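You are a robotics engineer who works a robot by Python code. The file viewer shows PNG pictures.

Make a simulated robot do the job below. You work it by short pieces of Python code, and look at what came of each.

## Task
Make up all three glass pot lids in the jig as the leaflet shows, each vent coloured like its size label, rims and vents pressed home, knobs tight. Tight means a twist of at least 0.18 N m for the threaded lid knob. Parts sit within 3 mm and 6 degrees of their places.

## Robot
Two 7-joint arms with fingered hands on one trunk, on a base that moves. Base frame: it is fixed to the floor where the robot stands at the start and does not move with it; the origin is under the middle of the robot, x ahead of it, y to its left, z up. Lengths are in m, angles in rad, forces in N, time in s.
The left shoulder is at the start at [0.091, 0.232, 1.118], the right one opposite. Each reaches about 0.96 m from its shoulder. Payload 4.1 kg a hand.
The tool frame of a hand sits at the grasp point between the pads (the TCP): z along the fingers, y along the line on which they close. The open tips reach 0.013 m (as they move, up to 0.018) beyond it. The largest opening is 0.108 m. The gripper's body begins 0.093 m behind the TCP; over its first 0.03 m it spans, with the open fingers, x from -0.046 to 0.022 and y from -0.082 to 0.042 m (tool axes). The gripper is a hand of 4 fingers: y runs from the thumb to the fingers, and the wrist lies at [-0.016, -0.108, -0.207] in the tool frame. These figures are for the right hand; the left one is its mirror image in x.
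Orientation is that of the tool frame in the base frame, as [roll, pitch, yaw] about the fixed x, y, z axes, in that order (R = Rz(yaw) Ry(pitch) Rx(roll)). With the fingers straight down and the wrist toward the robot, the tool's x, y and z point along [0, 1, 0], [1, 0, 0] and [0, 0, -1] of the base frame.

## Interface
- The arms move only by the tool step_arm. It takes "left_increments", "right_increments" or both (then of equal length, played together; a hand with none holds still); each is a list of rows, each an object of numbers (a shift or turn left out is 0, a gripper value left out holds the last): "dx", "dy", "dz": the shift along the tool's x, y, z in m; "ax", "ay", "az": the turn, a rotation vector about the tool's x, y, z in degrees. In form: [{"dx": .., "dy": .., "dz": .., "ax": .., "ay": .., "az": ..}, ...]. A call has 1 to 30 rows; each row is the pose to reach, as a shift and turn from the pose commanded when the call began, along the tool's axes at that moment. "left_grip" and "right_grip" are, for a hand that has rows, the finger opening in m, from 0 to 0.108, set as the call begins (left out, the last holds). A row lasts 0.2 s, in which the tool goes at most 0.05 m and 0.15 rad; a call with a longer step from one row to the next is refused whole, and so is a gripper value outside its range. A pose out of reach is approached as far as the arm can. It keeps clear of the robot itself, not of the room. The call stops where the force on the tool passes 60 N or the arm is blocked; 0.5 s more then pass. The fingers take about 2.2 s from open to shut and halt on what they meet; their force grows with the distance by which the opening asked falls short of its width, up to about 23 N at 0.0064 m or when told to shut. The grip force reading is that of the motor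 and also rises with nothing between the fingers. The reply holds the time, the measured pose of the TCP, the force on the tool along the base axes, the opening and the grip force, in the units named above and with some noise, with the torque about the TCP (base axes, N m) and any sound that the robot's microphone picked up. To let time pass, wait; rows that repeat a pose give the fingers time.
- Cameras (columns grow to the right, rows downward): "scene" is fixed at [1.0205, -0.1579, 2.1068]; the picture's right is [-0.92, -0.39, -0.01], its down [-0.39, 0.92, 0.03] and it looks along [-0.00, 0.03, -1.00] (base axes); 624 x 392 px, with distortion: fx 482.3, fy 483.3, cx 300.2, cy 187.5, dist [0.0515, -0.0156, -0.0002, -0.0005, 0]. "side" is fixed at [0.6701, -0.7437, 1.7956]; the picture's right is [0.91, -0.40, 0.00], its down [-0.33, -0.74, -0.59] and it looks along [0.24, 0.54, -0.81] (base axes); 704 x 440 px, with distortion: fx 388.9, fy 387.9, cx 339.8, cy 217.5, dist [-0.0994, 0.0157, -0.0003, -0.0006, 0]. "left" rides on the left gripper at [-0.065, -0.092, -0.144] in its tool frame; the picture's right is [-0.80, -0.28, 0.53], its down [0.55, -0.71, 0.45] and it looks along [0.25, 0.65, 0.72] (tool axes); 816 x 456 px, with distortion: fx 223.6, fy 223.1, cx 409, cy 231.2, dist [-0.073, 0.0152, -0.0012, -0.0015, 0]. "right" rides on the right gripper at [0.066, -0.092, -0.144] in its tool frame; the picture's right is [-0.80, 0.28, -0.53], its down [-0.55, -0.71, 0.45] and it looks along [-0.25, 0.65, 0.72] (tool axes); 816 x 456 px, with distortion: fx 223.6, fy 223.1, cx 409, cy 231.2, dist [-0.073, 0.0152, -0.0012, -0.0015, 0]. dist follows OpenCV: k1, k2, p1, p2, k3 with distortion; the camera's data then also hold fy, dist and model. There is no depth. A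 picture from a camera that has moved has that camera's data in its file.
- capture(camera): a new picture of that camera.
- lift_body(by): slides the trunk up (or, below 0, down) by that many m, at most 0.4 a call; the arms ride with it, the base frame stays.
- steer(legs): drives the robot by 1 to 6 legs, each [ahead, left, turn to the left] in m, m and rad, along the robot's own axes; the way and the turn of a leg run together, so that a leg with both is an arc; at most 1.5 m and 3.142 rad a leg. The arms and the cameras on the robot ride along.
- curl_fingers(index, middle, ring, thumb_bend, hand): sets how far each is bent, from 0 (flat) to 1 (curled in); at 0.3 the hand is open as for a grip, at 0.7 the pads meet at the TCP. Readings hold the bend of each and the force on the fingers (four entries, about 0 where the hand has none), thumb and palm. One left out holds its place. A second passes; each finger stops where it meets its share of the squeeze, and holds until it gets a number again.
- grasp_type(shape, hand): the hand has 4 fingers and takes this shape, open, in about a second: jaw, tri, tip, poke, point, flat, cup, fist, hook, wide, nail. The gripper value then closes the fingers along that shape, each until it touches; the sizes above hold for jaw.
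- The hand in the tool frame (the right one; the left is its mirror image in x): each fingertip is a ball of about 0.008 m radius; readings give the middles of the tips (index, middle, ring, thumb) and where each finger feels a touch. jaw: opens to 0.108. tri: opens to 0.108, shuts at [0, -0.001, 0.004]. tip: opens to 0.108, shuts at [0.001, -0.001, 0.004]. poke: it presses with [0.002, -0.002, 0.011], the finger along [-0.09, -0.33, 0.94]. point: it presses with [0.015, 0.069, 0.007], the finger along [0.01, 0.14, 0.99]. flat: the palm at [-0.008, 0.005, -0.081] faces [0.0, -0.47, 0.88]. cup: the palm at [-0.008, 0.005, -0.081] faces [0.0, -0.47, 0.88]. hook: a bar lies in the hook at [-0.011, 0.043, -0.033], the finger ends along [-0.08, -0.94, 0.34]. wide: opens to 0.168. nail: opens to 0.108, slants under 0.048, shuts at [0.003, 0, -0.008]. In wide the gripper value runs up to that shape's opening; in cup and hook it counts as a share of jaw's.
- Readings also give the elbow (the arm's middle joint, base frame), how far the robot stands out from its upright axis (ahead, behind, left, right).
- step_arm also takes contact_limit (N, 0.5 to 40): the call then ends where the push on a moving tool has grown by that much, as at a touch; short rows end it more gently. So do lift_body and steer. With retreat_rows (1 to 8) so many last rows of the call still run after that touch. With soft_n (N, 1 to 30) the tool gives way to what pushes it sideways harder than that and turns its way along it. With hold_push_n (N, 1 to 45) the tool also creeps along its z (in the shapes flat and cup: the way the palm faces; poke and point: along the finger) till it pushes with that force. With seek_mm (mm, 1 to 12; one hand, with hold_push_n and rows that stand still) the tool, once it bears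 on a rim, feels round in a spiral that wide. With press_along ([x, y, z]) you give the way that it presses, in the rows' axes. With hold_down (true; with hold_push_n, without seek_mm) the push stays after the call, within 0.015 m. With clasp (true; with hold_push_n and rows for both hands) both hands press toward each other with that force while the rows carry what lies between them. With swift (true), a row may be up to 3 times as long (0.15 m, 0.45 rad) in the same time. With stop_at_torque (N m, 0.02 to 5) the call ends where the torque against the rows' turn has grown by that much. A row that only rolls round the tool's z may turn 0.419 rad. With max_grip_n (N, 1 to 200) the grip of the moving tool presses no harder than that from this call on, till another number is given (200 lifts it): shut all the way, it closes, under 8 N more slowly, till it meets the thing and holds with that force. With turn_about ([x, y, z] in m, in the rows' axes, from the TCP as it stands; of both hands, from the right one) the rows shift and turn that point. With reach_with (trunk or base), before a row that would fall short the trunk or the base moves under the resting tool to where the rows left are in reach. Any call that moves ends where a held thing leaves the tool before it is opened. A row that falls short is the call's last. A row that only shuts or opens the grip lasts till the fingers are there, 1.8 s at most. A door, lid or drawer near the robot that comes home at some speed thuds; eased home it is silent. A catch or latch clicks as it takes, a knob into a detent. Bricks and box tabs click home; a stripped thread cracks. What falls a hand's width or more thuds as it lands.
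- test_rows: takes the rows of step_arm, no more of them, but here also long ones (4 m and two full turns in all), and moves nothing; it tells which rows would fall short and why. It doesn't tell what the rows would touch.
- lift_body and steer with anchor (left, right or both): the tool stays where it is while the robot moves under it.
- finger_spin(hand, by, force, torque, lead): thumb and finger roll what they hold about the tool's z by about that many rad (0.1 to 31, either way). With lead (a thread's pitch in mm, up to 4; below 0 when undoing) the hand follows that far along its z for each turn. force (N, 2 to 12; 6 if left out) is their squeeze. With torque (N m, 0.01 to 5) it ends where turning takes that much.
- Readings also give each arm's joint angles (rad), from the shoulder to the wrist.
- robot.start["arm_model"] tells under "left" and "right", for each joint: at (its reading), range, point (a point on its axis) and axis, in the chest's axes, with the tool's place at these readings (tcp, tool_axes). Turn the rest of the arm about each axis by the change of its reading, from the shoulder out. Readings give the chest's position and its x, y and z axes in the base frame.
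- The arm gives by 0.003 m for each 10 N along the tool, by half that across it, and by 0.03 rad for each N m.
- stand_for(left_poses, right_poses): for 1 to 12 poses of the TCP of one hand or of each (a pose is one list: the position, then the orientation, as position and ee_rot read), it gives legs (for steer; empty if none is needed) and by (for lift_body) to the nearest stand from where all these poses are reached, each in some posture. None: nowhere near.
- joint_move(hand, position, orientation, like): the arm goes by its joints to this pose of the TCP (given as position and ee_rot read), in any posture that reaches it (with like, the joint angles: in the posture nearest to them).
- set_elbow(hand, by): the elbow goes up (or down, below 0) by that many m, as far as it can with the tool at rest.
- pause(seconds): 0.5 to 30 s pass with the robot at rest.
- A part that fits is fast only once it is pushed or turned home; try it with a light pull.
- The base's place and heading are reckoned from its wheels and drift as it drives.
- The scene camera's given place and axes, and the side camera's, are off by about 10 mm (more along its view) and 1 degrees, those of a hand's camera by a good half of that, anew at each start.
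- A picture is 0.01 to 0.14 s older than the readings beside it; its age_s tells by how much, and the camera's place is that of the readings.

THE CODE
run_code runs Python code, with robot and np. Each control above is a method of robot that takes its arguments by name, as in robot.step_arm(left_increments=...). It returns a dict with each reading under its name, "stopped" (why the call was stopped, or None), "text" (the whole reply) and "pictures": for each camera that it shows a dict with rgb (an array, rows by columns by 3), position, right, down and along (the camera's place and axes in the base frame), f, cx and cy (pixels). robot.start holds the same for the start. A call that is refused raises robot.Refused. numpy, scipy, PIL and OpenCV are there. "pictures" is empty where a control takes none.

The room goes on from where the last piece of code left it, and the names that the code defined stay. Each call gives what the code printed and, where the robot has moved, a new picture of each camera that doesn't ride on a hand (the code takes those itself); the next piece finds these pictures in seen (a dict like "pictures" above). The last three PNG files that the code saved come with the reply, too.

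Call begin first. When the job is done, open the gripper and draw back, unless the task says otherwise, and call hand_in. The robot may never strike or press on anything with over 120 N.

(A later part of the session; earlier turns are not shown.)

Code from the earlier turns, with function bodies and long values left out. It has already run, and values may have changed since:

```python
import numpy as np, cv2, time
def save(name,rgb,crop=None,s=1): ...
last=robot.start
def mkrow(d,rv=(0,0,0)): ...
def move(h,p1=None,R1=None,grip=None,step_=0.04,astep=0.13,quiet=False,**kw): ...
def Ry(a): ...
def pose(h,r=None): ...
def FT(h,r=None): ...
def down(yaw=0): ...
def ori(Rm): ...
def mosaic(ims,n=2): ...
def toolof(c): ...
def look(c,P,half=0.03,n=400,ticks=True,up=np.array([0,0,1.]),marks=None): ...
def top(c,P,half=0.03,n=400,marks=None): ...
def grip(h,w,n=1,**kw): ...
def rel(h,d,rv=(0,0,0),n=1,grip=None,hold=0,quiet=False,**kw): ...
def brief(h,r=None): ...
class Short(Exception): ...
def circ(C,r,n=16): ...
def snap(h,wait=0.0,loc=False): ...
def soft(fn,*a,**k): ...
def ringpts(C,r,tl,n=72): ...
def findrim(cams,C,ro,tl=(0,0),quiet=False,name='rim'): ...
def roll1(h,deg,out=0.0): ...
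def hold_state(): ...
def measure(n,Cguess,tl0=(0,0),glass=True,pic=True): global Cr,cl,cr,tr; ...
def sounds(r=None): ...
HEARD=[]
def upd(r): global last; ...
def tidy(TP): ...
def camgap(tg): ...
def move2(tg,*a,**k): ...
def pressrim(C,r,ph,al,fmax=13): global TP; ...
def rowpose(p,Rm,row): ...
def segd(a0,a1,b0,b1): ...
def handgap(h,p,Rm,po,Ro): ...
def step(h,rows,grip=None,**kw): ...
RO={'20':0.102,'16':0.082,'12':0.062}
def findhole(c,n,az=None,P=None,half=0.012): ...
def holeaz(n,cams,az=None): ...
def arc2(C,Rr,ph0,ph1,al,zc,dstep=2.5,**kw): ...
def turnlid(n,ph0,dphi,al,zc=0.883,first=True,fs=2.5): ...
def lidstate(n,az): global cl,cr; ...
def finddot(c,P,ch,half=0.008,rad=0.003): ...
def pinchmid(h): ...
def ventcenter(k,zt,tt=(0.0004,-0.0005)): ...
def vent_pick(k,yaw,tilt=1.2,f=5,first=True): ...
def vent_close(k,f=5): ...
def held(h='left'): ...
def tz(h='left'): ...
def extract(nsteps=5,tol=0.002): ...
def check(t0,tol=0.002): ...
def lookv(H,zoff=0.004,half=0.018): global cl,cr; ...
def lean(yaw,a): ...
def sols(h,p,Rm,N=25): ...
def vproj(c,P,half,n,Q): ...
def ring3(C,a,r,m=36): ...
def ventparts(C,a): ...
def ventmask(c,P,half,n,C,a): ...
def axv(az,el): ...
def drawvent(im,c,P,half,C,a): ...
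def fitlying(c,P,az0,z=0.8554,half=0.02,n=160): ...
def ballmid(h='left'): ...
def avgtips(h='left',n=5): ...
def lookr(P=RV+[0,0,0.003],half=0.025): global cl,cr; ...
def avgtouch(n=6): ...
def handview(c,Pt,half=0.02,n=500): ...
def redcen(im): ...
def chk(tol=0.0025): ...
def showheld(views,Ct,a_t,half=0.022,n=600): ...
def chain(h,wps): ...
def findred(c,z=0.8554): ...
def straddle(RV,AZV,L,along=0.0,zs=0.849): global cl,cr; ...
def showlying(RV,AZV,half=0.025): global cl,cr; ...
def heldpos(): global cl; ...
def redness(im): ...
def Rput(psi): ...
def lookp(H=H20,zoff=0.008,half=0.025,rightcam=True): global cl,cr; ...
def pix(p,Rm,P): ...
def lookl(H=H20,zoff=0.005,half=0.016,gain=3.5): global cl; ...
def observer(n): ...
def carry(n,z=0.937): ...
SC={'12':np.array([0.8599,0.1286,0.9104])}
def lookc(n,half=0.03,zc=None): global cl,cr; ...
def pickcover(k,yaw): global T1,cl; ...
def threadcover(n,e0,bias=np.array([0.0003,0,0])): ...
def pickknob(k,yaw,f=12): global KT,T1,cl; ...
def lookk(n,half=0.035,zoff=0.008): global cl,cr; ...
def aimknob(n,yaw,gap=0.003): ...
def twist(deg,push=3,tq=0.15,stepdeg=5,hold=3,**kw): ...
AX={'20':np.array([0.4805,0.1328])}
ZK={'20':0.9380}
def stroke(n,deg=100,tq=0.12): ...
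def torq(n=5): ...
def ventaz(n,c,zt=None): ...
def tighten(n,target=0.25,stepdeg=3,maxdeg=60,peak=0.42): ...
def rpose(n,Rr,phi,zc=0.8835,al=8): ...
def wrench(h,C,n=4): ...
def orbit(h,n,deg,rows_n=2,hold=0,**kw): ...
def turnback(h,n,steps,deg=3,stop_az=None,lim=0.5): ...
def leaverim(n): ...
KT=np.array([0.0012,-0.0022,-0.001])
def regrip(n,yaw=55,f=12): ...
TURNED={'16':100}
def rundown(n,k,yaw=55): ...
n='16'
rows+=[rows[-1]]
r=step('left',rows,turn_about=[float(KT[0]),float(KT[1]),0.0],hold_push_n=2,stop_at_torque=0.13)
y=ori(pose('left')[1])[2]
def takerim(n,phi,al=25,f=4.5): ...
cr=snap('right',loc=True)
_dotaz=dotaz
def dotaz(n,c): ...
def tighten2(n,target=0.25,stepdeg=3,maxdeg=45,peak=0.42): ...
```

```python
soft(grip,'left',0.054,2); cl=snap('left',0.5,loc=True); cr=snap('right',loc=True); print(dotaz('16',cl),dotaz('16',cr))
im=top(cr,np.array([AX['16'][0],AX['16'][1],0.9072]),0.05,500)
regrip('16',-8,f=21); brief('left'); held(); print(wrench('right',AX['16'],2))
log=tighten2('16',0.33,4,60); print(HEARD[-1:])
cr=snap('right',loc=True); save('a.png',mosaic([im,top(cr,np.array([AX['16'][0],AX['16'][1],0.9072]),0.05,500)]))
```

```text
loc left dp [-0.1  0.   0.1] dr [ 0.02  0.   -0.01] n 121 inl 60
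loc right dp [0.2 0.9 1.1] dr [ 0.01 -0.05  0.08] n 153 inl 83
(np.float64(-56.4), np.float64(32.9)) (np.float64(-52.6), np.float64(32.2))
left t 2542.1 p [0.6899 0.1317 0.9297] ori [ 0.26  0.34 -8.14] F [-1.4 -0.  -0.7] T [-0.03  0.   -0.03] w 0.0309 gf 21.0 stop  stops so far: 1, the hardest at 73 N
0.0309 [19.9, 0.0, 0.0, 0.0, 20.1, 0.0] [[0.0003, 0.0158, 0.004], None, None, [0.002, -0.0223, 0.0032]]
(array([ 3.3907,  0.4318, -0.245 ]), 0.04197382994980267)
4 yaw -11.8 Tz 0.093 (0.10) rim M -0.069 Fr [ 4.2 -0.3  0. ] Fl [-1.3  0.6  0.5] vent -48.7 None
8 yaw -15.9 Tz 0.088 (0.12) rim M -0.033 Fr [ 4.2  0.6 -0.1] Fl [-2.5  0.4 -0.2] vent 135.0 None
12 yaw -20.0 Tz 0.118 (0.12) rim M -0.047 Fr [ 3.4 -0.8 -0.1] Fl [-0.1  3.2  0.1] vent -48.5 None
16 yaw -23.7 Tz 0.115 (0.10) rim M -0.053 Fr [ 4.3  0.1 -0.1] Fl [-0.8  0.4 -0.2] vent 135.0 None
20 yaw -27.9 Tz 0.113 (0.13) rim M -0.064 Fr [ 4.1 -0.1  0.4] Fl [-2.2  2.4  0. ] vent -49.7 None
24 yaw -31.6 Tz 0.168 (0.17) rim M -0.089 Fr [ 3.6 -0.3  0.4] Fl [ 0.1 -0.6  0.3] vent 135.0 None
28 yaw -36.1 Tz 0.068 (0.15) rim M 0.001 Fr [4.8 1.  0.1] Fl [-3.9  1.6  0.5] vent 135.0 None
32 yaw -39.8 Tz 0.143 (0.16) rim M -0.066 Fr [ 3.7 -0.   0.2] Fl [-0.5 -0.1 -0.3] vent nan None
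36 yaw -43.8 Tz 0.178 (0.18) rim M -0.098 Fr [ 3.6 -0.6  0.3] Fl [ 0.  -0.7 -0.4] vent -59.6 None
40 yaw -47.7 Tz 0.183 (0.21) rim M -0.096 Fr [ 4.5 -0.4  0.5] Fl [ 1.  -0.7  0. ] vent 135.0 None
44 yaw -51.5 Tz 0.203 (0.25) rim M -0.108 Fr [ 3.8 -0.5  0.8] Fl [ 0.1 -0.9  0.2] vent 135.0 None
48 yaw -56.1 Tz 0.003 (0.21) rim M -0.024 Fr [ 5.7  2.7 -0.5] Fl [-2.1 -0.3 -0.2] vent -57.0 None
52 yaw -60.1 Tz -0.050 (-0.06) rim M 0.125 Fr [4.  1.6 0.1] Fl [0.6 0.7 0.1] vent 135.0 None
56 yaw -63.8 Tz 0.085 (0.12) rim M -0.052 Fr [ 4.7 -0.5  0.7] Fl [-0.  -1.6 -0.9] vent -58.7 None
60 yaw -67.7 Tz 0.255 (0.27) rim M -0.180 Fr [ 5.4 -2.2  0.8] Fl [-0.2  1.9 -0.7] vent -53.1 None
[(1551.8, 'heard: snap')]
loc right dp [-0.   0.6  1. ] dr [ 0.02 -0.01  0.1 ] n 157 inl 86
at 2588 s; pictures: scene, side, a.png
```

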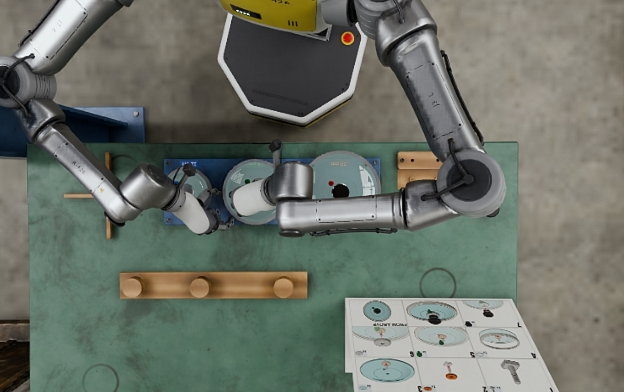

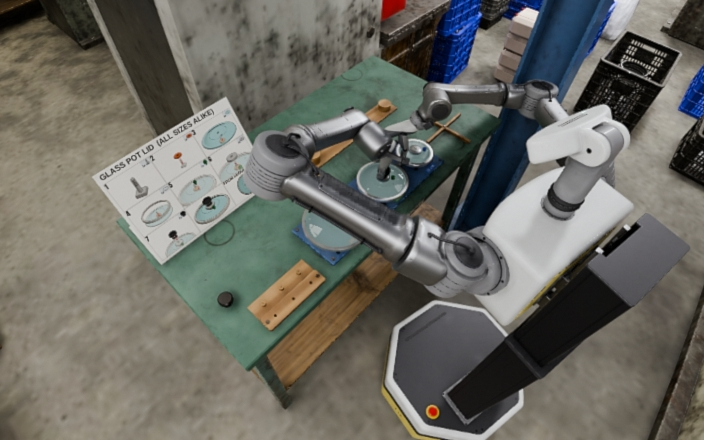

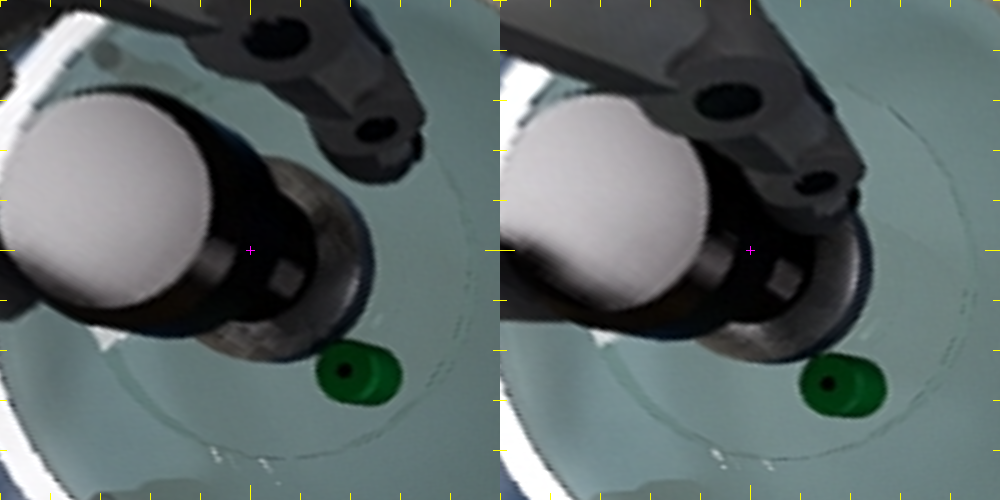

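```python
soft(grip,'left',0.054,2)
def setbrake(n,f):
    e=np.r_[pose('right')[0][:2]-AX[n],0]; e/=np.linalg.norm(e)
    for k in range(10):
        F,M=wrench('right',AX[n],2); fr=np.linalg.norm(F[:2])
        if fr>f: break
        soft(rel,'right',-e*0.0005,quiet=True)
    print('brake',F.round(1),round(M,3),last['right_finger forces'])
setbrake('16',6)
regrip('16',-12,f=21); brief('left'); held()
log=tighten2('16',0.33,3,48); print(HEARD[-1:])
cr=snap('right',loc=True); save('a.png',top(cr,np.array([AX['16'][0],AX['16'][1],0.9072]),0.05,500))
```

```text
brake [ 7.   0.9 -0.2] 0.028 [0.4, 0.1, 0.0, 0.0, 6.7, 0.0]
left t 2604.2 p [0.6911 0.1334 0.9304] ori [ -0.03   0.23 -12.15] F [ 0.9 -2.   0.4] T [-0.05 -0.02 -0.16] w 0.0288 gf 20.7 stop  stops so far: 1, the hardest at 73 N
0.0288 [18.9, 0.0, 0.0, 0.0, 20.7, 0.1] [[-0.0004, 0.0144, 0.0039], None, None, [0.0032, -0.0242, 0.0035]]
3 yaw -14.7 Tz -0.013 (-0.01) rim M 0.049 Fr [ 7.1  1.2 -0.7] Fl [-0.7 -3.2  0.3] vent -50.4 None
6 yaw -17.6 Tz 0.143 (0.09) rim M -0.073 Fr [ 7.5 -0.2 -0.1] Fl [0.3 0.7 0.7] vent -56.9 None
9 yaw -20.5 Tz 0.270 (0.30) rim M -0.206 Fr [ 8.8 -0.8 -0.4] Fl [-2.3 -1.  -0.6] vent 135.0 None
12 yaw -23.4 Tz 0.300 (0.30) rim M -0.246 Fr [ 8.  -1.6 -0.3] Fl [-0.4 -0.8 -0.6] vent 135.0 None
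15 yaw -26.4 Tz 0.283 (0.31) rim M -0.219 Fr [ 7.2 -1.2 -0.2] Fl [-0.1 -0.4 -0.3] vent 135.0 None
18 yaw -29.5 Tz 0.280 (0.34) rim M -0.251 Fr [ 9.  -1.4 -0. ] Fl [-2.2 -0.  -0.6] vent -58.9 None
21 yaw -32.3 Tz 0.255 (0.28) rim M -0.194 Fr [ 7.2 -0.4 -0.1] Fl [ 0.4  0.7 -0.7] vent 135.0 None
24 yaw -35.4 Tz 0.303 (0.31) rim M -0.285 Fr [ 8.6 -2.2  0.5] Fl [-0.7  1.4 -0.2] vent 135.0 None
27 yaw -38.2 Tz 0.318 (0.31) rim M -0.291 Fr [ 8.7 -1.8  0.7] Fl [-0.6  3.4 -0.2] vent -58.3 None
30 yaw -41.6 Tz 0.333 (0.32) rim M -0.305 Fr [ 8.9 -1.6  0.4] Fl [-2.8  2.7 -0.6] vent -59.4 None
[(1551.8, 'heard: snap')]
loc right dp [-0.2  0.4  1.2] dr [ 0.   -0.02  0.09] n 158 inl 94
at 2634 s; pictures: scene, side, a.png
```

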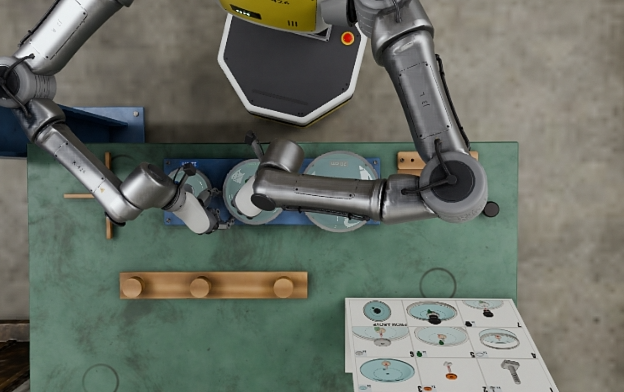

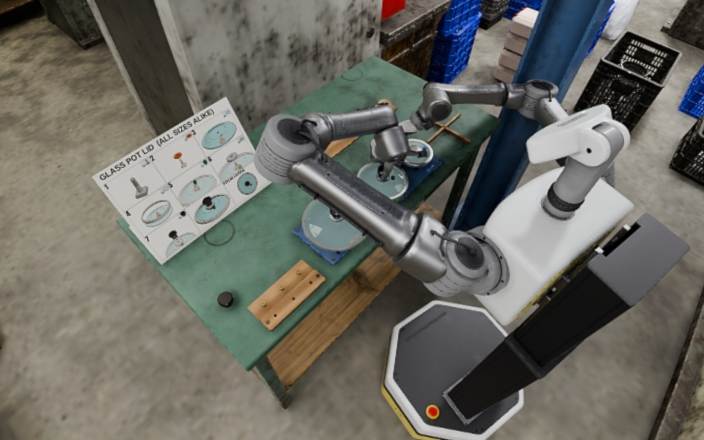

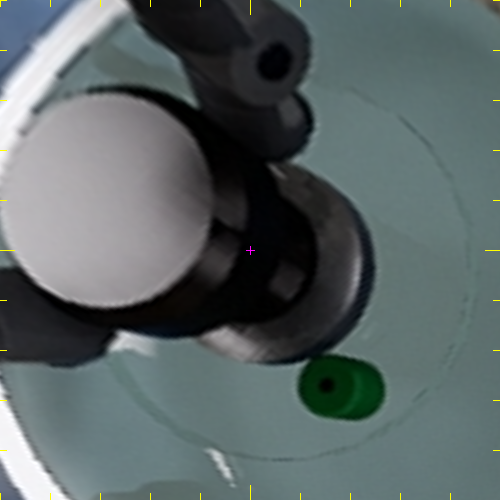

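```python
soft(grip,'left',0.056,3); soft(rel,'left',[0,0,0.04],n=4,quiet=True)
move('left',np.array([0.62,0.22,0.985]),down(-20),quiet=True); move('left',np.array([0.40,0.26,0.975]),down(5),quiet=True)
def ventdot(n,c):
    """azimuth of the vent's dot; darkest spot inside the colour patch"""
    zt=SC[n][2]-0.0075; im=top(c,np.array([AX[n][0],AX[n][1],zt]),0.05,500).astype(float)
    k={'20':0,'16':1,'12':2}[n]; o=[i for i in range(3) if i!=k]; ch=(im[...,k]-im[...,o].max(2))/(im[...,k]+10)
    yy,xx=np.mgrid[:500,:500]; rr=np.hypot(xx-250,yy-250)*0.2; m=((ch>0.35)&(rr>22)&(rr<48)).astype(np.uint8)
    kk,lab,st,cen=cv2.connectedComponentsWithStats(m)
    if kk<2: return (np.nan,np.nan)
    i=1+np.argmax(st[1:,4]); hull=cv2.convexHull(np.argwhere(lab==i)[:,::-1].astype(np.int32))
    mm=np.zeros((500,500),np.uint8); cv2.fillConvexPoly(mm,hull,1); mm=cv2.erode(mm,np.ones((21,21),np.uint8))
    v=im[...,k]; dog=cv2.GaussianBlur(v,(0,0),3)-cv2.GaussianBlur(v,(0,0),8); dog[(mm==0)|(np.abs(rr-31)>2.5)]=99
    y,x=np.unravel_index(np.argmin(dog),dog.shape); return round(float(np.degrees(np.arctan2(250-y,x-250))),1),round(float(np.hypot(x-250,y-250)*0.2),1)
dotaz=ventdot
print(dotaz('16',snap('right',loc=True)))
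orbit('right','16',3); print(wrench('right',AX['16'],2),last['right_joint angles'][6],dotaz('16',snap('right',loc=True)))
orbit('right','16',3); print(wrench('right',AX['16'],2),last['right_joint angles'][6],dotaz('16',snap('right',loc=True)))
cr=snap('right',loc=True); save('a.png',top(cr,np.array([AX['16'][0],AX['16'][1],0.9072]),0.05,500))
```

```text
loc right dp [-0.2  0.   0.3] dr [-0.   -0.03  0.08] n 171 inl 88
(-60.0, 31.2)
loc right dp [ 0.6 -0.   0.8] dr [ 0.01 -0.03  0.07] n 171 inl 97
(array([9.1336, 0.702 , 0.95  ]), -0.06569418793961555) -2.761 (-57.4, 30.8)
loc right dp [0.  0.4 0.3] dr [ 0.01 -0.05  0.11] n 163 inl 87
(array([ 9.4689,  1.2545, -1.01  ]), -0.07111625041051027) -2.859 (-54.3, 30.5)
loc right dp [0.3 0.5 0.1] dr [-0.   -0.02  0.12] n 163 inl 92
at 2644 s; pictures: scene, side, a.png
```

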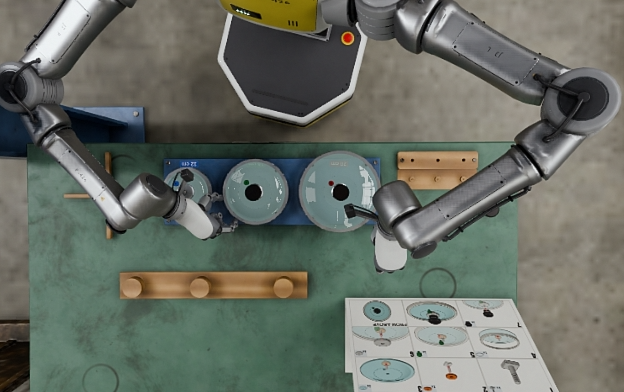

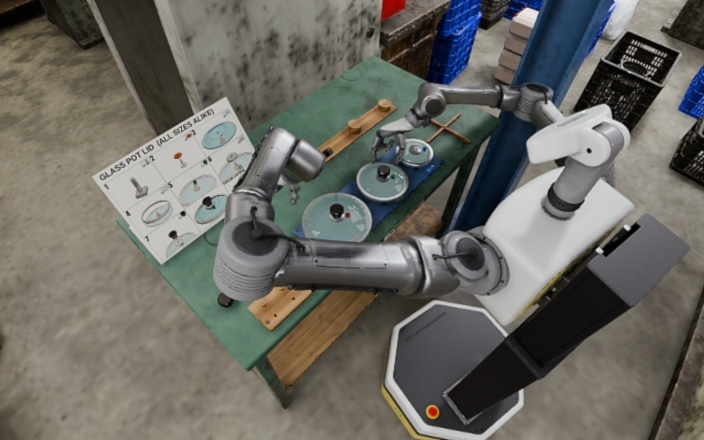

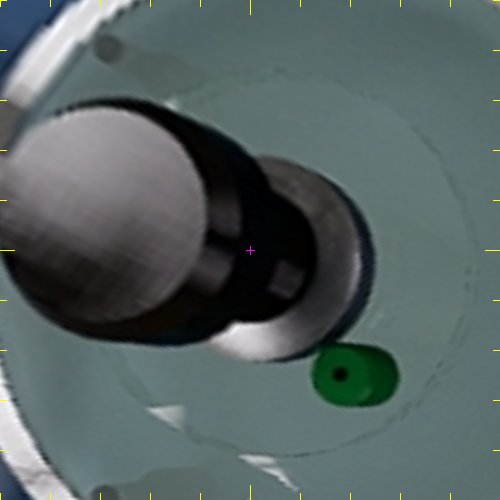

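```python
orbit('right','16',3.2); print(last['right_joint angles'][6],dotaz('16',snap('right',loc=True)))
leaverim('16')
cr=snap('right',0.5,loc=True); print(dotaz('16',cr)); imA=look(cr,np.array([0.690,0.1305,0.895]),0.10,700)
move('right',np.array([0.86,0.18,0.98]),Ry(25)@down(0),quiet=True)
observer('12')
move('left',np.array([0.20,0.22,0.94]),down(20),quiet=True)
print(chain('left',[([0.104,0.181,0.875],down(25))]))
pickknob('k0',25)
cl=snap('left',0.5); p,Rm=toolof(cl); H=p+Rm@KT
save('a.png',mosaic([imA,look(cl,H-[0,0,0.01],0.04,700,marks=np.r_[circ(H,0.02),circ(H-[0,0,0.0265],0.0135)])]))
```

```text
loc right dp [-0.   0.3  0.4] dr [-0.   -0.04  0.08] n 161 inl 93
-2.955 (-51.2, 31.3)
loc right dp [0.  0.8 0.6] dr [-0.   -0.06  0.07] n 176 inl 100
(-49.7, 30.9)
right t 2653.2 p [1.0844 0.1108 0.9447] ori [  0.03  25.27 -14.73] F [-0.  -0.3 -0.4] T [ 0.01 -0.04 -0.02] w 0.0513 gf 0.0 stop  stops so far: 1, the hardest at 73 N
[0.104 0.181 0.875] [ 1.66  2.09 -2.07  1.9  -2.03  0.75 -2.06] margin 0.47 elbow [ 0.03 -0.2   1.24] wrist [0.14 0.08 1.08]
True
centre [0.1035 0.1817 0.8755] offset [ -0.1816   2.5996 -39.232 ]
centre [0.1035 0.1818 0.8755] offset [  2.0597   1.1015 -20.1799]
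centre [0.1053 0.1821 0.8755] offset [ 1.5546 -1.6178  0.2297]
centre [0.1053 0.1804 0.8755] offset [ 0.947  -2.0778  0.8643]
centre [0.1034 0.1822 0.8755] offset [-0.9751 -0.4115 -0.2207]
centre [0.1055 0.1819 0.8755] offset [ 0.5655  0.8203 -0.4933]
left t 2668.7 p [0.1047 0.1831 0.8741] ori [ 0.26 -0.34 24.8 ] F [-0.4 -0.2 -0.2] T [ 0.02  0.01 -0.01] w 0.0338 gf 12.0 stop  stops so far: 1, the hardest at 73 N
0.0338 [11.5, 0.0, 0.1, 0.1, 11.4, 0.0] [[0.0, 0.0157, 0.0046], None, None, [0.0014, -0.0227, 0.0021]]
[[-0.0007, 0.0209, 0.0035], [0.009, -0.0031, -0.0645], [0.0269, -0.0054, -0.0715], [0.0019, -0.0274, 0.0029]]
knob in tool [ 0.0014 -0.004  -0.0013]
left t 2670.3 p [0.1047 0.1823 0.8797] ori [ 0.26 -0.34 24.86] F [ 0.7 -1.1  0.4] T [-0.04 -0.    0.01] w 0.0338 gf 12.4 stop  stops so far: 1, the hardest at 73 N
0.0338 [11.4, 0.0, 0.1, 0.1, 11.4, 0.0] [[0.001, 0.0157, 0.0037], None, None, [0.0024, -0.023, 0.0031]]
at 2674 s; pictures: scene, side, a.png
```

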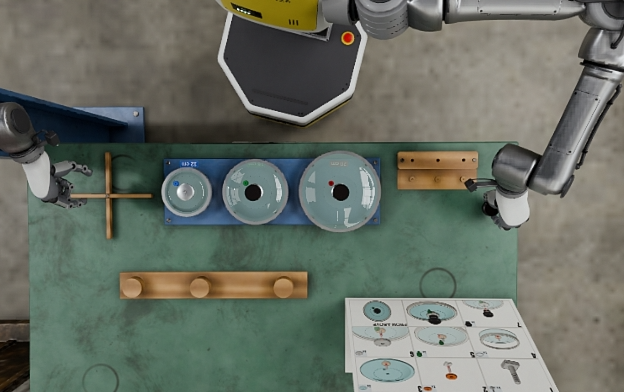

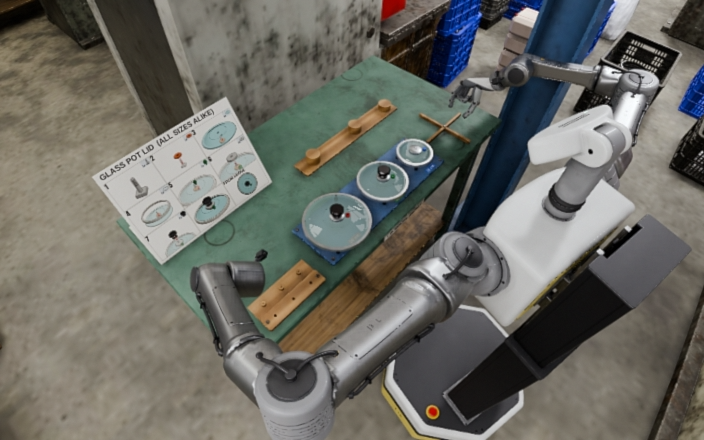

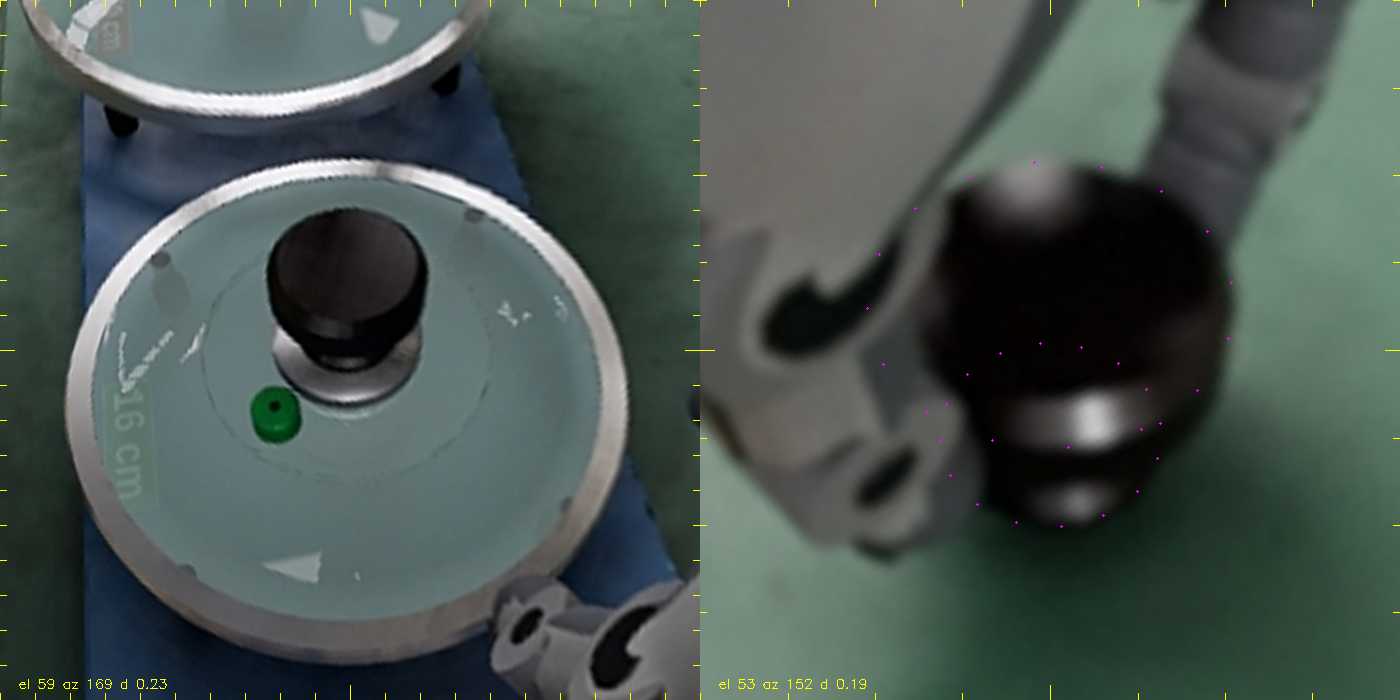

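```python
import inspect
print(pose('left')); print(pose('right'))
print(AX, ZK, TURNED, SC, KT)
```

```text
(array([0.1047, 0.1823, 0.8796]), array([[-0.9078, -0.4195,  0.0035],
       [-0.4195,  0.9077,  0.0067],
       [-0.006 ,  0.0046, -1.    ]]))
(array([1.0846, 0.1097, 0.9448]), array([[-0.8754,  0.2546, -0.4109],
       [ 0.2302,  0.9671,  0.1087],
       [ 0.425 ,  0.0005, -0.9052]]))
{'20': array([0.4805, 0.1328]), '16': array([0.6902, 0.1305])} {'20': 0.9352, '16': 0.931} {'16': np.float64(1391.72)} {'12': array([0.8599, 0.1286, 0.9104]), '16': array([0.69  , 0.1302, 0.9147]), '20': array([0.4803, 0.1324, 0.919 ])} [ 0.0014 -0.004  -0.0013]
at 2674 s; pictures: none, as the robot has not moved
```

```python
path=[((0.1047,0.1823,0.92),25),((0.19,0.25,0.93),25),((0.30,0.28,0.96),18),((0.40,0.28,0.96),10),((0.62,0.27,0.96),0),((0.85,0.26,0.96),-10),((0.86,0.13,0.96),-20)]
print(chain('left',[(np.array(p),down(y)) for p,y in path]))
for p,y in path:
    r=move('left',np.array(p),down(y),step_=0.025,astep=0.1,quiet=True)
    chk(0.004)
    if r['stopped']: break
brief('left'); held()
AX['12']=np.array([0.8598,0.1287])
lookk('12',half=0.06,zoff=0.02)
```

```text
[0.105 0.182 0.92 ] [ 1.78  2.16 -2.04  1.9  -1.94  0.87 -2.19] margin 0.41 elbow [ 0.03 -0.22  1.23] wrist [0.14 0.08 1.13]
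[0.19 0.25 0.93] [ 1.81  1.87 -2.03  1.87 -1.97  0.96 -1.93] margin 0.43 elbow [ 0.06 -0.12  1.26] wrist [0.22 0.15 1.14]
[0.3  0.28 0.96] [ 1.87  1.66 -1.97  1.89 -1.92  1.04 -1.85] margin 0.54 elbow [ 0.1  -0.05  1.28] wrist [0.32 0.17 1.17]
[0.4  0.28 0.96] [ 1.87  1.48 -1.93  1.92 -1.92  1.05 -1.76] margin 0.59 elbow [0.15 0.01 1.3 ] wrist [0.4  0.17 1.17]
[0.62 0.27 0.96] [ 1.89  0.98 -1.82  1.79 -1.88  1.13 -1.57] margin 0.59 elbow [0.31 0.1  1.31] wrist [0.6  0.16 1.17]
[0.85 0.26 0.96] [ 1.89  0.46 -1.7   1.29 -1.77  1.14 -1.73] margin 0.76 elbow [0.5  0.11 1.28] wrist [0.82 0.16 1.17]
[0.86 0.13 0.96] [ 1.98  0.45 -1.67  1.64 -1.83  1.16 -1.51] margin 0.84 elbow [0.51 0.1  1.31] wrist [0.81 0.03 1.17]
True
left t 2686.5 p [0.8596 0.1297 0.9621] ori [  0.09  -0.52 -19.78] F [-0.7 -0.3  0.4] T [ 0.02  0.03 -0.04] w 0.0337 gf 11.8 stop  stops so far: 1, the hardest at 73 N
0.0337 [11.5, 0.0, 0.0, 0.0, 11.5, 0.0] [[0.0, 0.0164, 0.0042], None, None, [0.0022, -0.022, 0.0024]]
loc left dp [-0.5  1.1 -1.1] dr [ 0.02 -0.03 -0.  ] n 102 inl 48
loc right dp [ 1.1 -0.3  0. ] dr [-0.   -0.01 -0.02] n 99 inl 51
tool [0.8602 0.1314 0.9606] foot off [-2.1 -0.6 24.6]
0.0337 [11.5, 0.0, 0.1, 0.0, 11.5, 0.0] [[0.0001, 0.0162, 0.004], None, None, [0.0023, -0.022, 0.0037]]
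at 2687 s; pictures: scene, side, a.png
```

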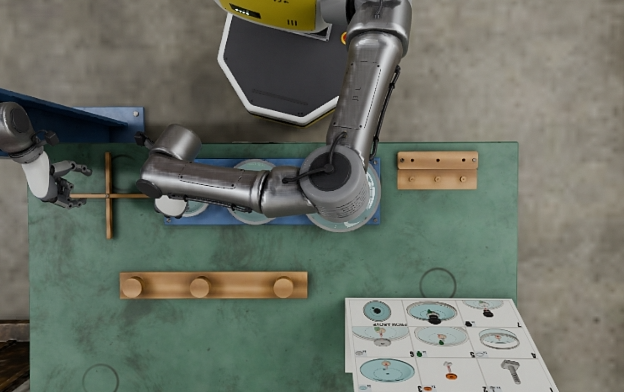

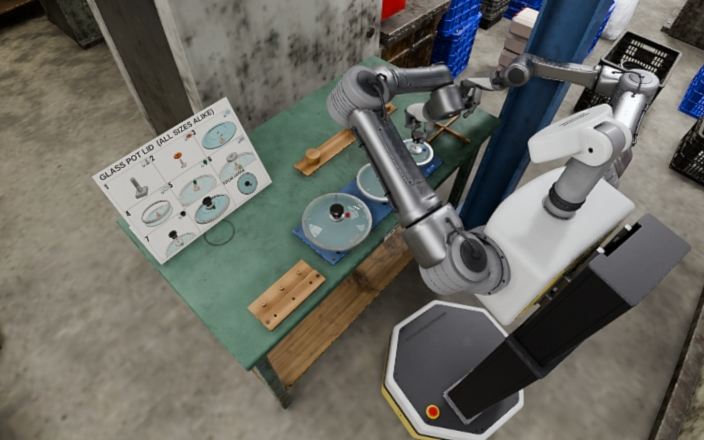

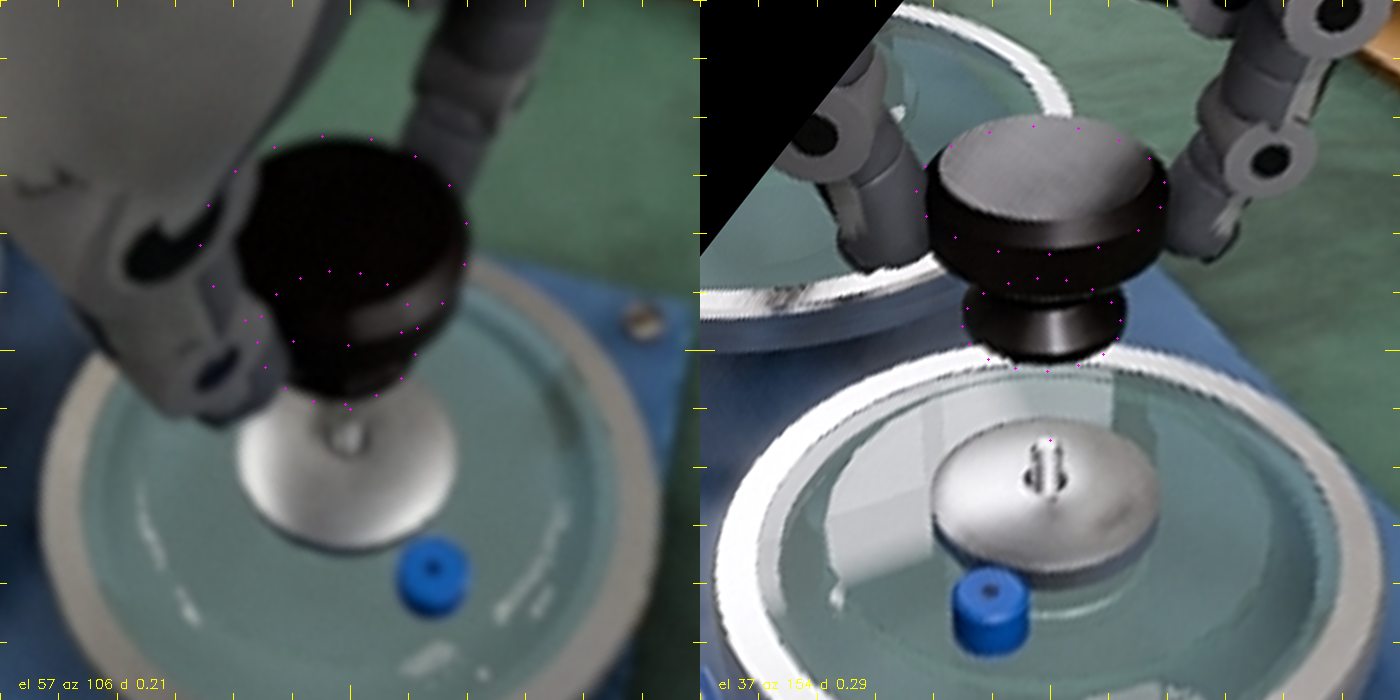

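```python
print(chain('left',[(np.array([0.86,0.13,0.95]),down(y)) for y in (-20,0,20,40,55)]))
```

```text
(h, p, Rm, po, Ro)
[0.86 0.13 0.95] [ 1.96  0.45 -1.67  1.65 -1.85  1.17 -1.5 ] margin 0.84 elbow [0.52 0.1  1.3 ] wrist [0.81 0.03 1.16]
[0.86 0.13 0.95] [ 1.99  0.36 -1.68  1.56 -1.77  1.36 -1.23] margin 0.65 elbow [0.55 0.09 1.3 ] wrist [0.84 0.02 1.16]
[0.86 0.13 0.95] [ 2.    0.27 -1.69  1.42 -1.66  1.53 -1.02] margin 0.48 elbow [0.58 0.08 1.29] wrist [0.88 0.02 1.16]
[0.86 0.13 0.95] [ 1.98  0.19 -1.71  1.25 -1.53  1.68 -0.82] margin 0.32 elbow [0.61 0.07 1.28] wrist [0.92 0.04 1.16]
[0.86 0.13 0.95] [ 1.96  0.13 -1.71  1.11 -1.44  1.79 -0.68] margin 0.22 elbow [0.62 0.06 1.26] wrist [0.94 0.05 1.16]
True
at 2687 s; pictures: none, as the robot has not moved
```

```python
po,Ro=pose('right')
gaps=[handgap('left',np.array([0.86,0.13,z]),down(y),po,Ro) for y in (-50,-20,0,20,40,55) for z in (0.925,0.96)]
print(np.round(gaps,3))
if min(gaps)>0.02:
    move('left',np.array([0.86,0.131,0.957]),down(55),astep=0.1,quiet=True); chk(0.004)
    e=aimknob('12',55); print(e)
```

```text
[0.174 0.174 0.136 0.132 0.101 0.096 0.08  0.075 0.077 0.079 0.058 0.07 ]
loc left dp [-0.8  0.5  0.2] dr [0.02 0.01 0.  ] n 109 inl 59
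loc right dp [ 1.1 -0.2 -0. ] dr [ 0.01 -0.01 -0.  ] n 94 inl 54
tool [0.8573 0.1326 0.9484] foot off [-0.   0.4 12.4]
0.0337 [11.4, 0.0, 0.1, 0.0, 11.4, 0.0] [[-0.0004, 0.016, 0.0043], None, None, [0.002, -0.0223, 0.0027]]
loc left dp [-1.1  0.5 -0.1] dr [ 0.   -0.   -0.04] n 90 inl 56
loc right dp [ 1.2 -0.2  0.2] dr [ 0.01 -0.02  0.01] n 94 inl 51
tool [0.8573 0.132  0.9397] foot off [-0.1 -0.2  3.7]
0.0337 [11.4, 0.0, 0.0, 0.0, 11.4, 0.0] [[-0.0004, 0.0166, 0.0042], None, None, [0.002, -0.0225, 0.0027]]
[ 0.0001  0.0002 -0.0037]
at 2694 s; pictures: scene, side, a.png
```

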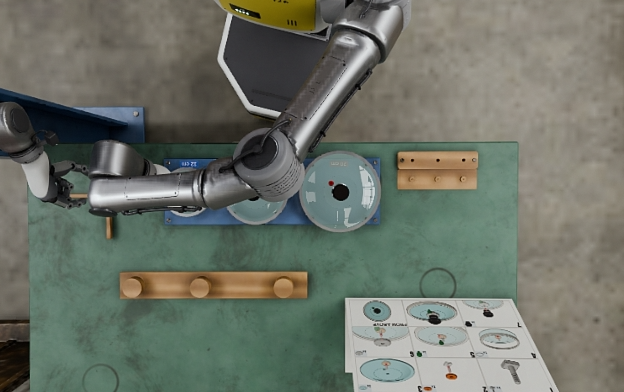

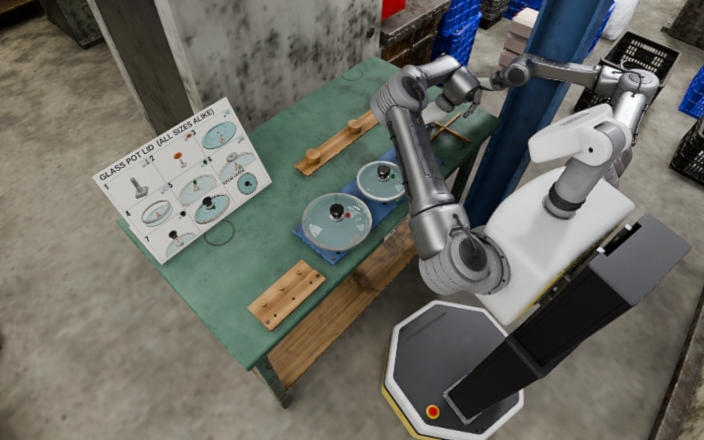

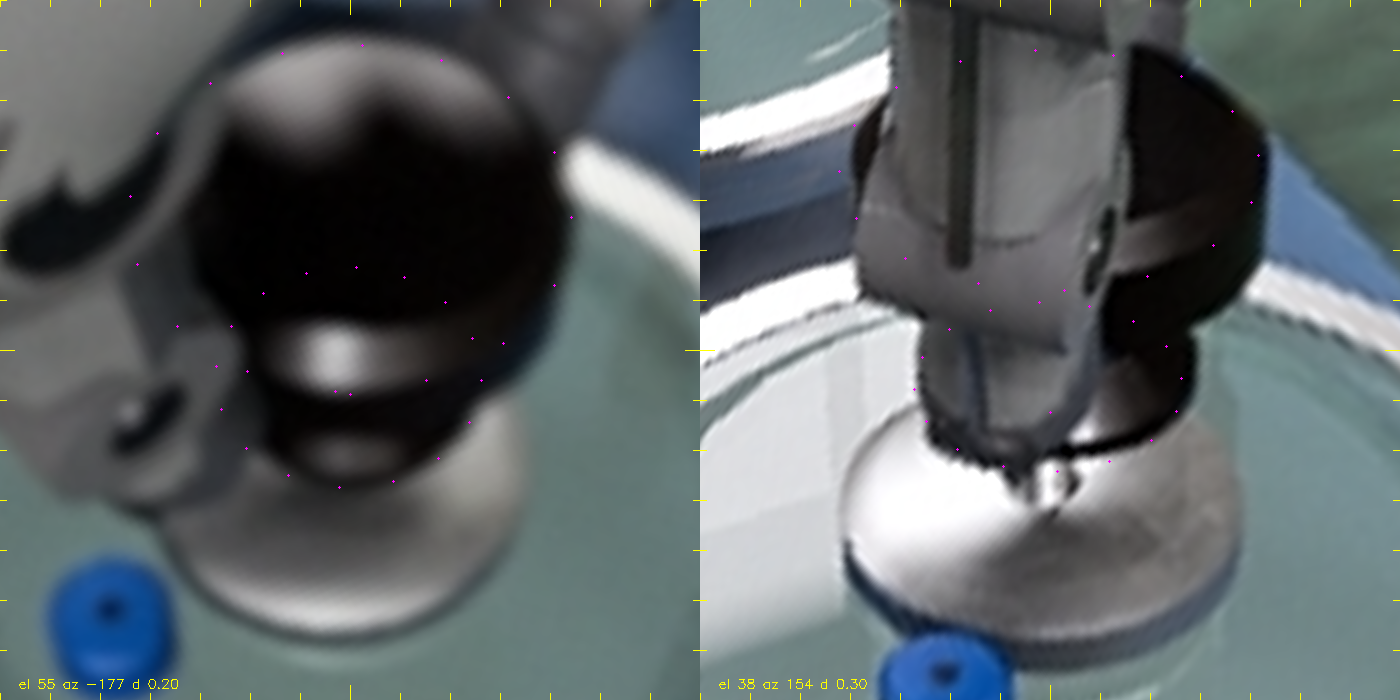

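```python
rel('left',[-0.0002,-0.0008,0],n=2,hold=1,quiet=True)
r=rel('left',[0,0,-0.014],n=16,contact_limit=3)
e=lookk('12')
```

```text
left t 2697.6 p [0.8594 0.1293 0.9305] ori [-0.26  0.23 55.  ] F [-2.2  1.3  0.1] T [0.09 0.07 0.  ] w 0.0337 gf 11.5 stop stopped in row 13 (left hand): the force on the tool changed by as much as was asked; the commanded pose now l stops so far: 1, the hardest at 73 N
loc left dp [-0.6  0.2  0. ] dr [ 0.   -0.02  0.02] n 121 inl 80
loc right dp [ 1.2 -0.2  0.2] dr [-0.01 -0.02 -0.01] n 102 inl 54
tool [0.8581 0.1298 0.9302] foot off [ 0.7 -2.4 -5.8]
0.0337 [12.8, 0.0, 0.1, 0.1, 10.8, 0.1] [[-0.0003, 0.0167, 0.0042], None, None, [0.0023, -0.0208, 0.0034]]
at 2698 s; pictures: scene, side, a.png
```

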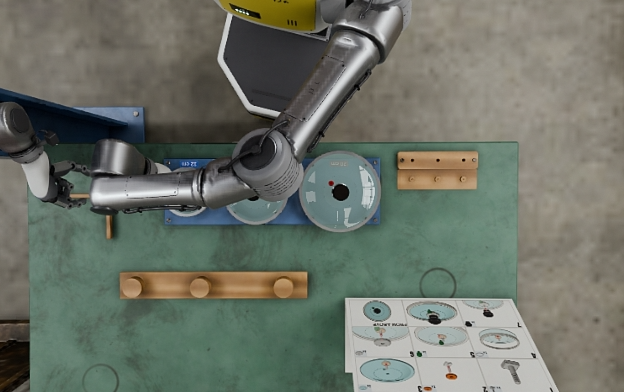

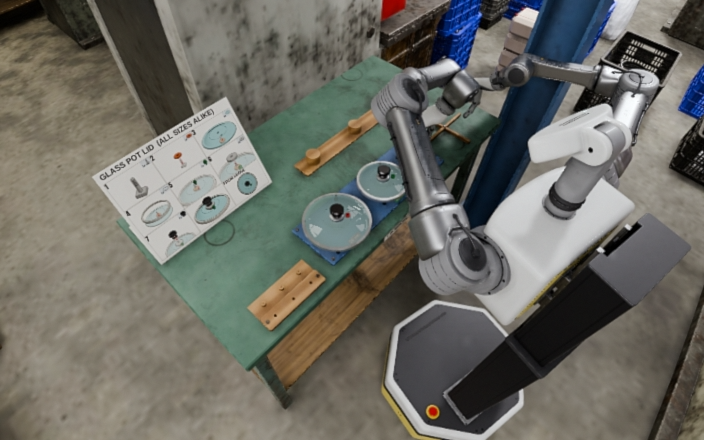

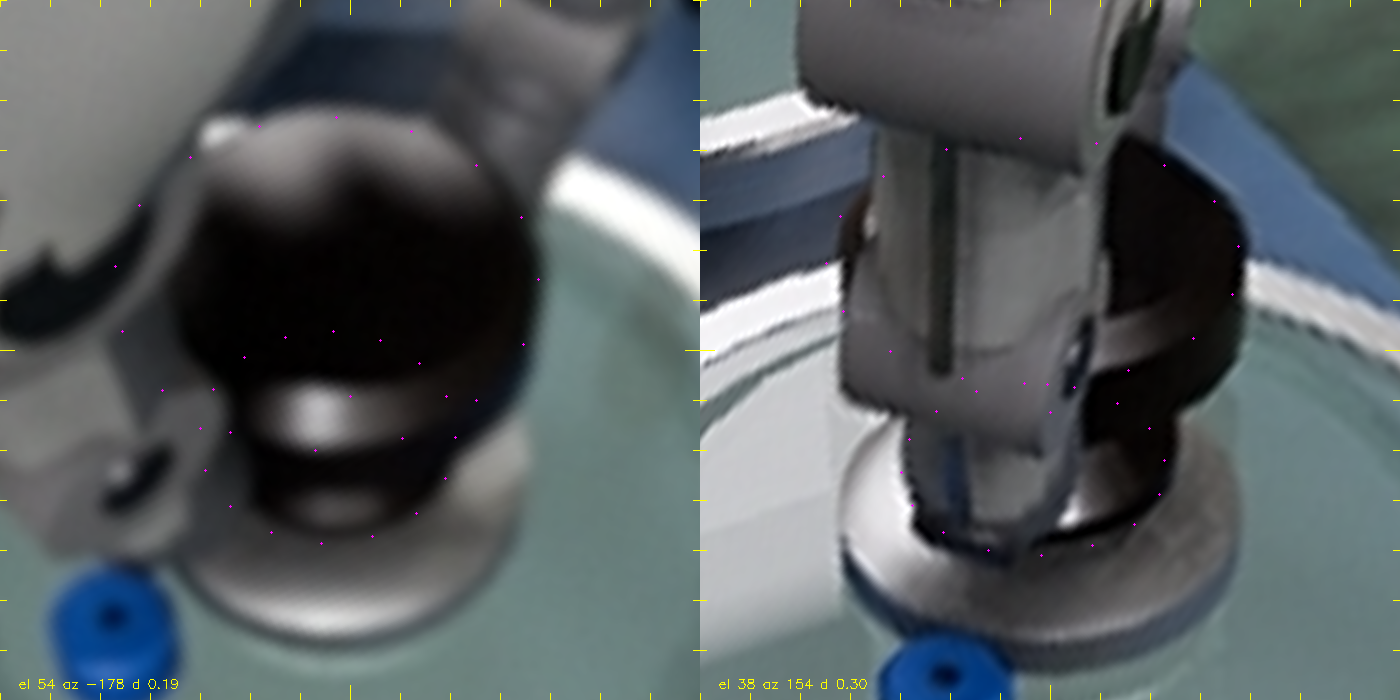

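```python
rel('left',[-0.0006,0.0004,0],n=2,hold=2)
r=twist(100,tq=0.12,stepdeg=4,hold=2)
print(r['stopped']); print(HEARD[-3:])
e=lookk('12')
print(dotaz('12',cr))
```

```text
left t 2699.0 p [0.8584 0.1294 0.9295] ori [-0.32  0.23 55.  ] F [-0.4  0.2 -0.3] T [-0.02  0.04  0.02] w 0.0337 gf 12.2 stop  stops so far: 1, the hardest at 73 N
left t 2704.6 p [0.8649 0.1288 0.9287] ori [ -0.15   0.06 -44.82] F [-1.8  0.8  2.3] T [-0.02  0.05  0.03] w 0.0337 gf 12.3 stop  stops so far: 1, the hardest at 73 N
0.0337 [11.5, 0.0, 0.0, 0.0, 12.3, 0.1] [[-0.0006, 0.0164, 0.0046], None, None, [0.0021, -0.0216, 0.0026]]
None
[(1285.5, 'heard: snap'), (1343.9, 'heard: snap'), (1551.8, 'heard: snap')]
loc left dp [-0.4 -0.6  0.5] dr [-0.01  0.03  0.  ] n 69 inl 25
loc right dp [ 1.2 -0.3  0.1] dr [-0.01 -0.02 -0.03] n 114 inl 54
tool [0.8643 0.1289 0.93  ] foot off [ 0.6 -1.7 -6. ]
0.0337 [11.6, 0.0, 0.1, 0.1, 12.0, 0.2] [[0.0003, 0.0156, 0.0041], None, None, [0.0018, -0.0221, 0.0033]]
(-44.5, 32.2)
at 2705 s; pictures: scene, side, a.png
```

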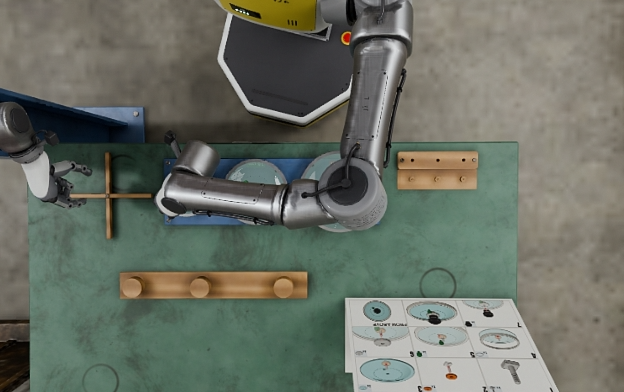

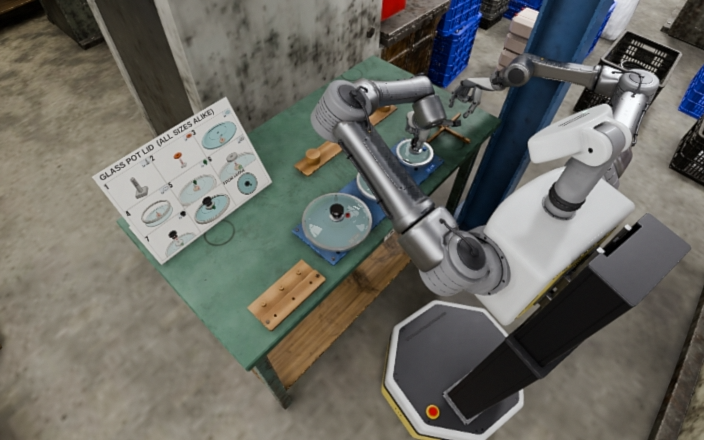

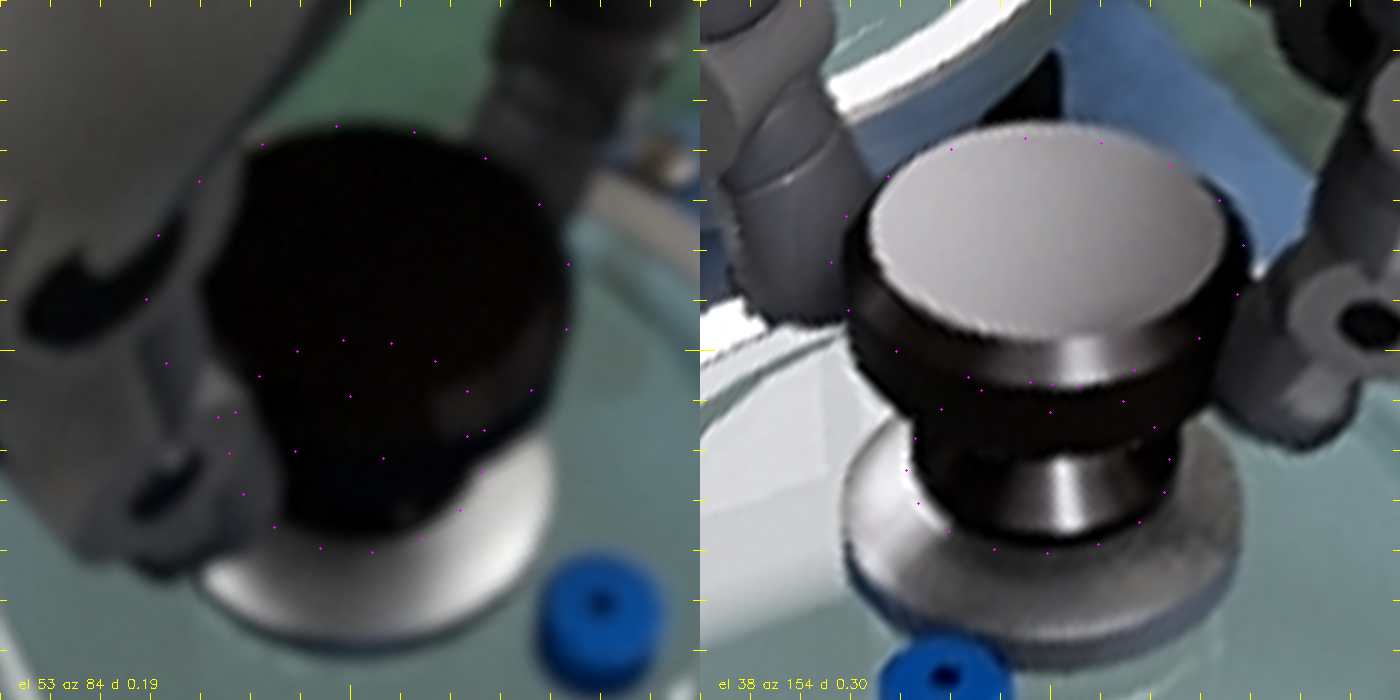

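```python
ZK['12']=0.9306; TURNED['12']=100.0
KT=np.array([0.0012,-0.0022,-0.001])
rundown('12',4)
e=lookk('12'); print(dotaz('12',cr))
```

```text
200 z 0.9288 F [-0.9  0.6  0.5] Tz 0.02 vent -45.8 None
300 z 0.9291 F [0.7 1.7 1.9] Tz 0.01 vent -44.7 None
400 z 0.9279 F [-0.2 -0.   3.1] Tz 0.00 vent -46.3 None
500 z 0.9298 F [2.6 1.3 1.8] Tz 0.04 vent -45.0 None
loc left dp [ 0.4 -0.5  0. ] dr [ 0.01 -0.02  0.02] n 80 inl 40
loc right dp [ 1.2 -0.2 -0. ] dr [-0.    0.01 -0.01] n 105 inl 47
tool [0.8619 0.131  0.9295] foot off [-0.4  1.7 -6.5]
0.03 [14.0, 0.1, 0.1, 0.0, 11.5, 0.1] [[0.0002, 0.0149, 0.0046], None, None, [0.0009, -0.024, 0.0035]]
(-45.5, 30.5)
at 2761 s; pictures: scene, side, a.png
```

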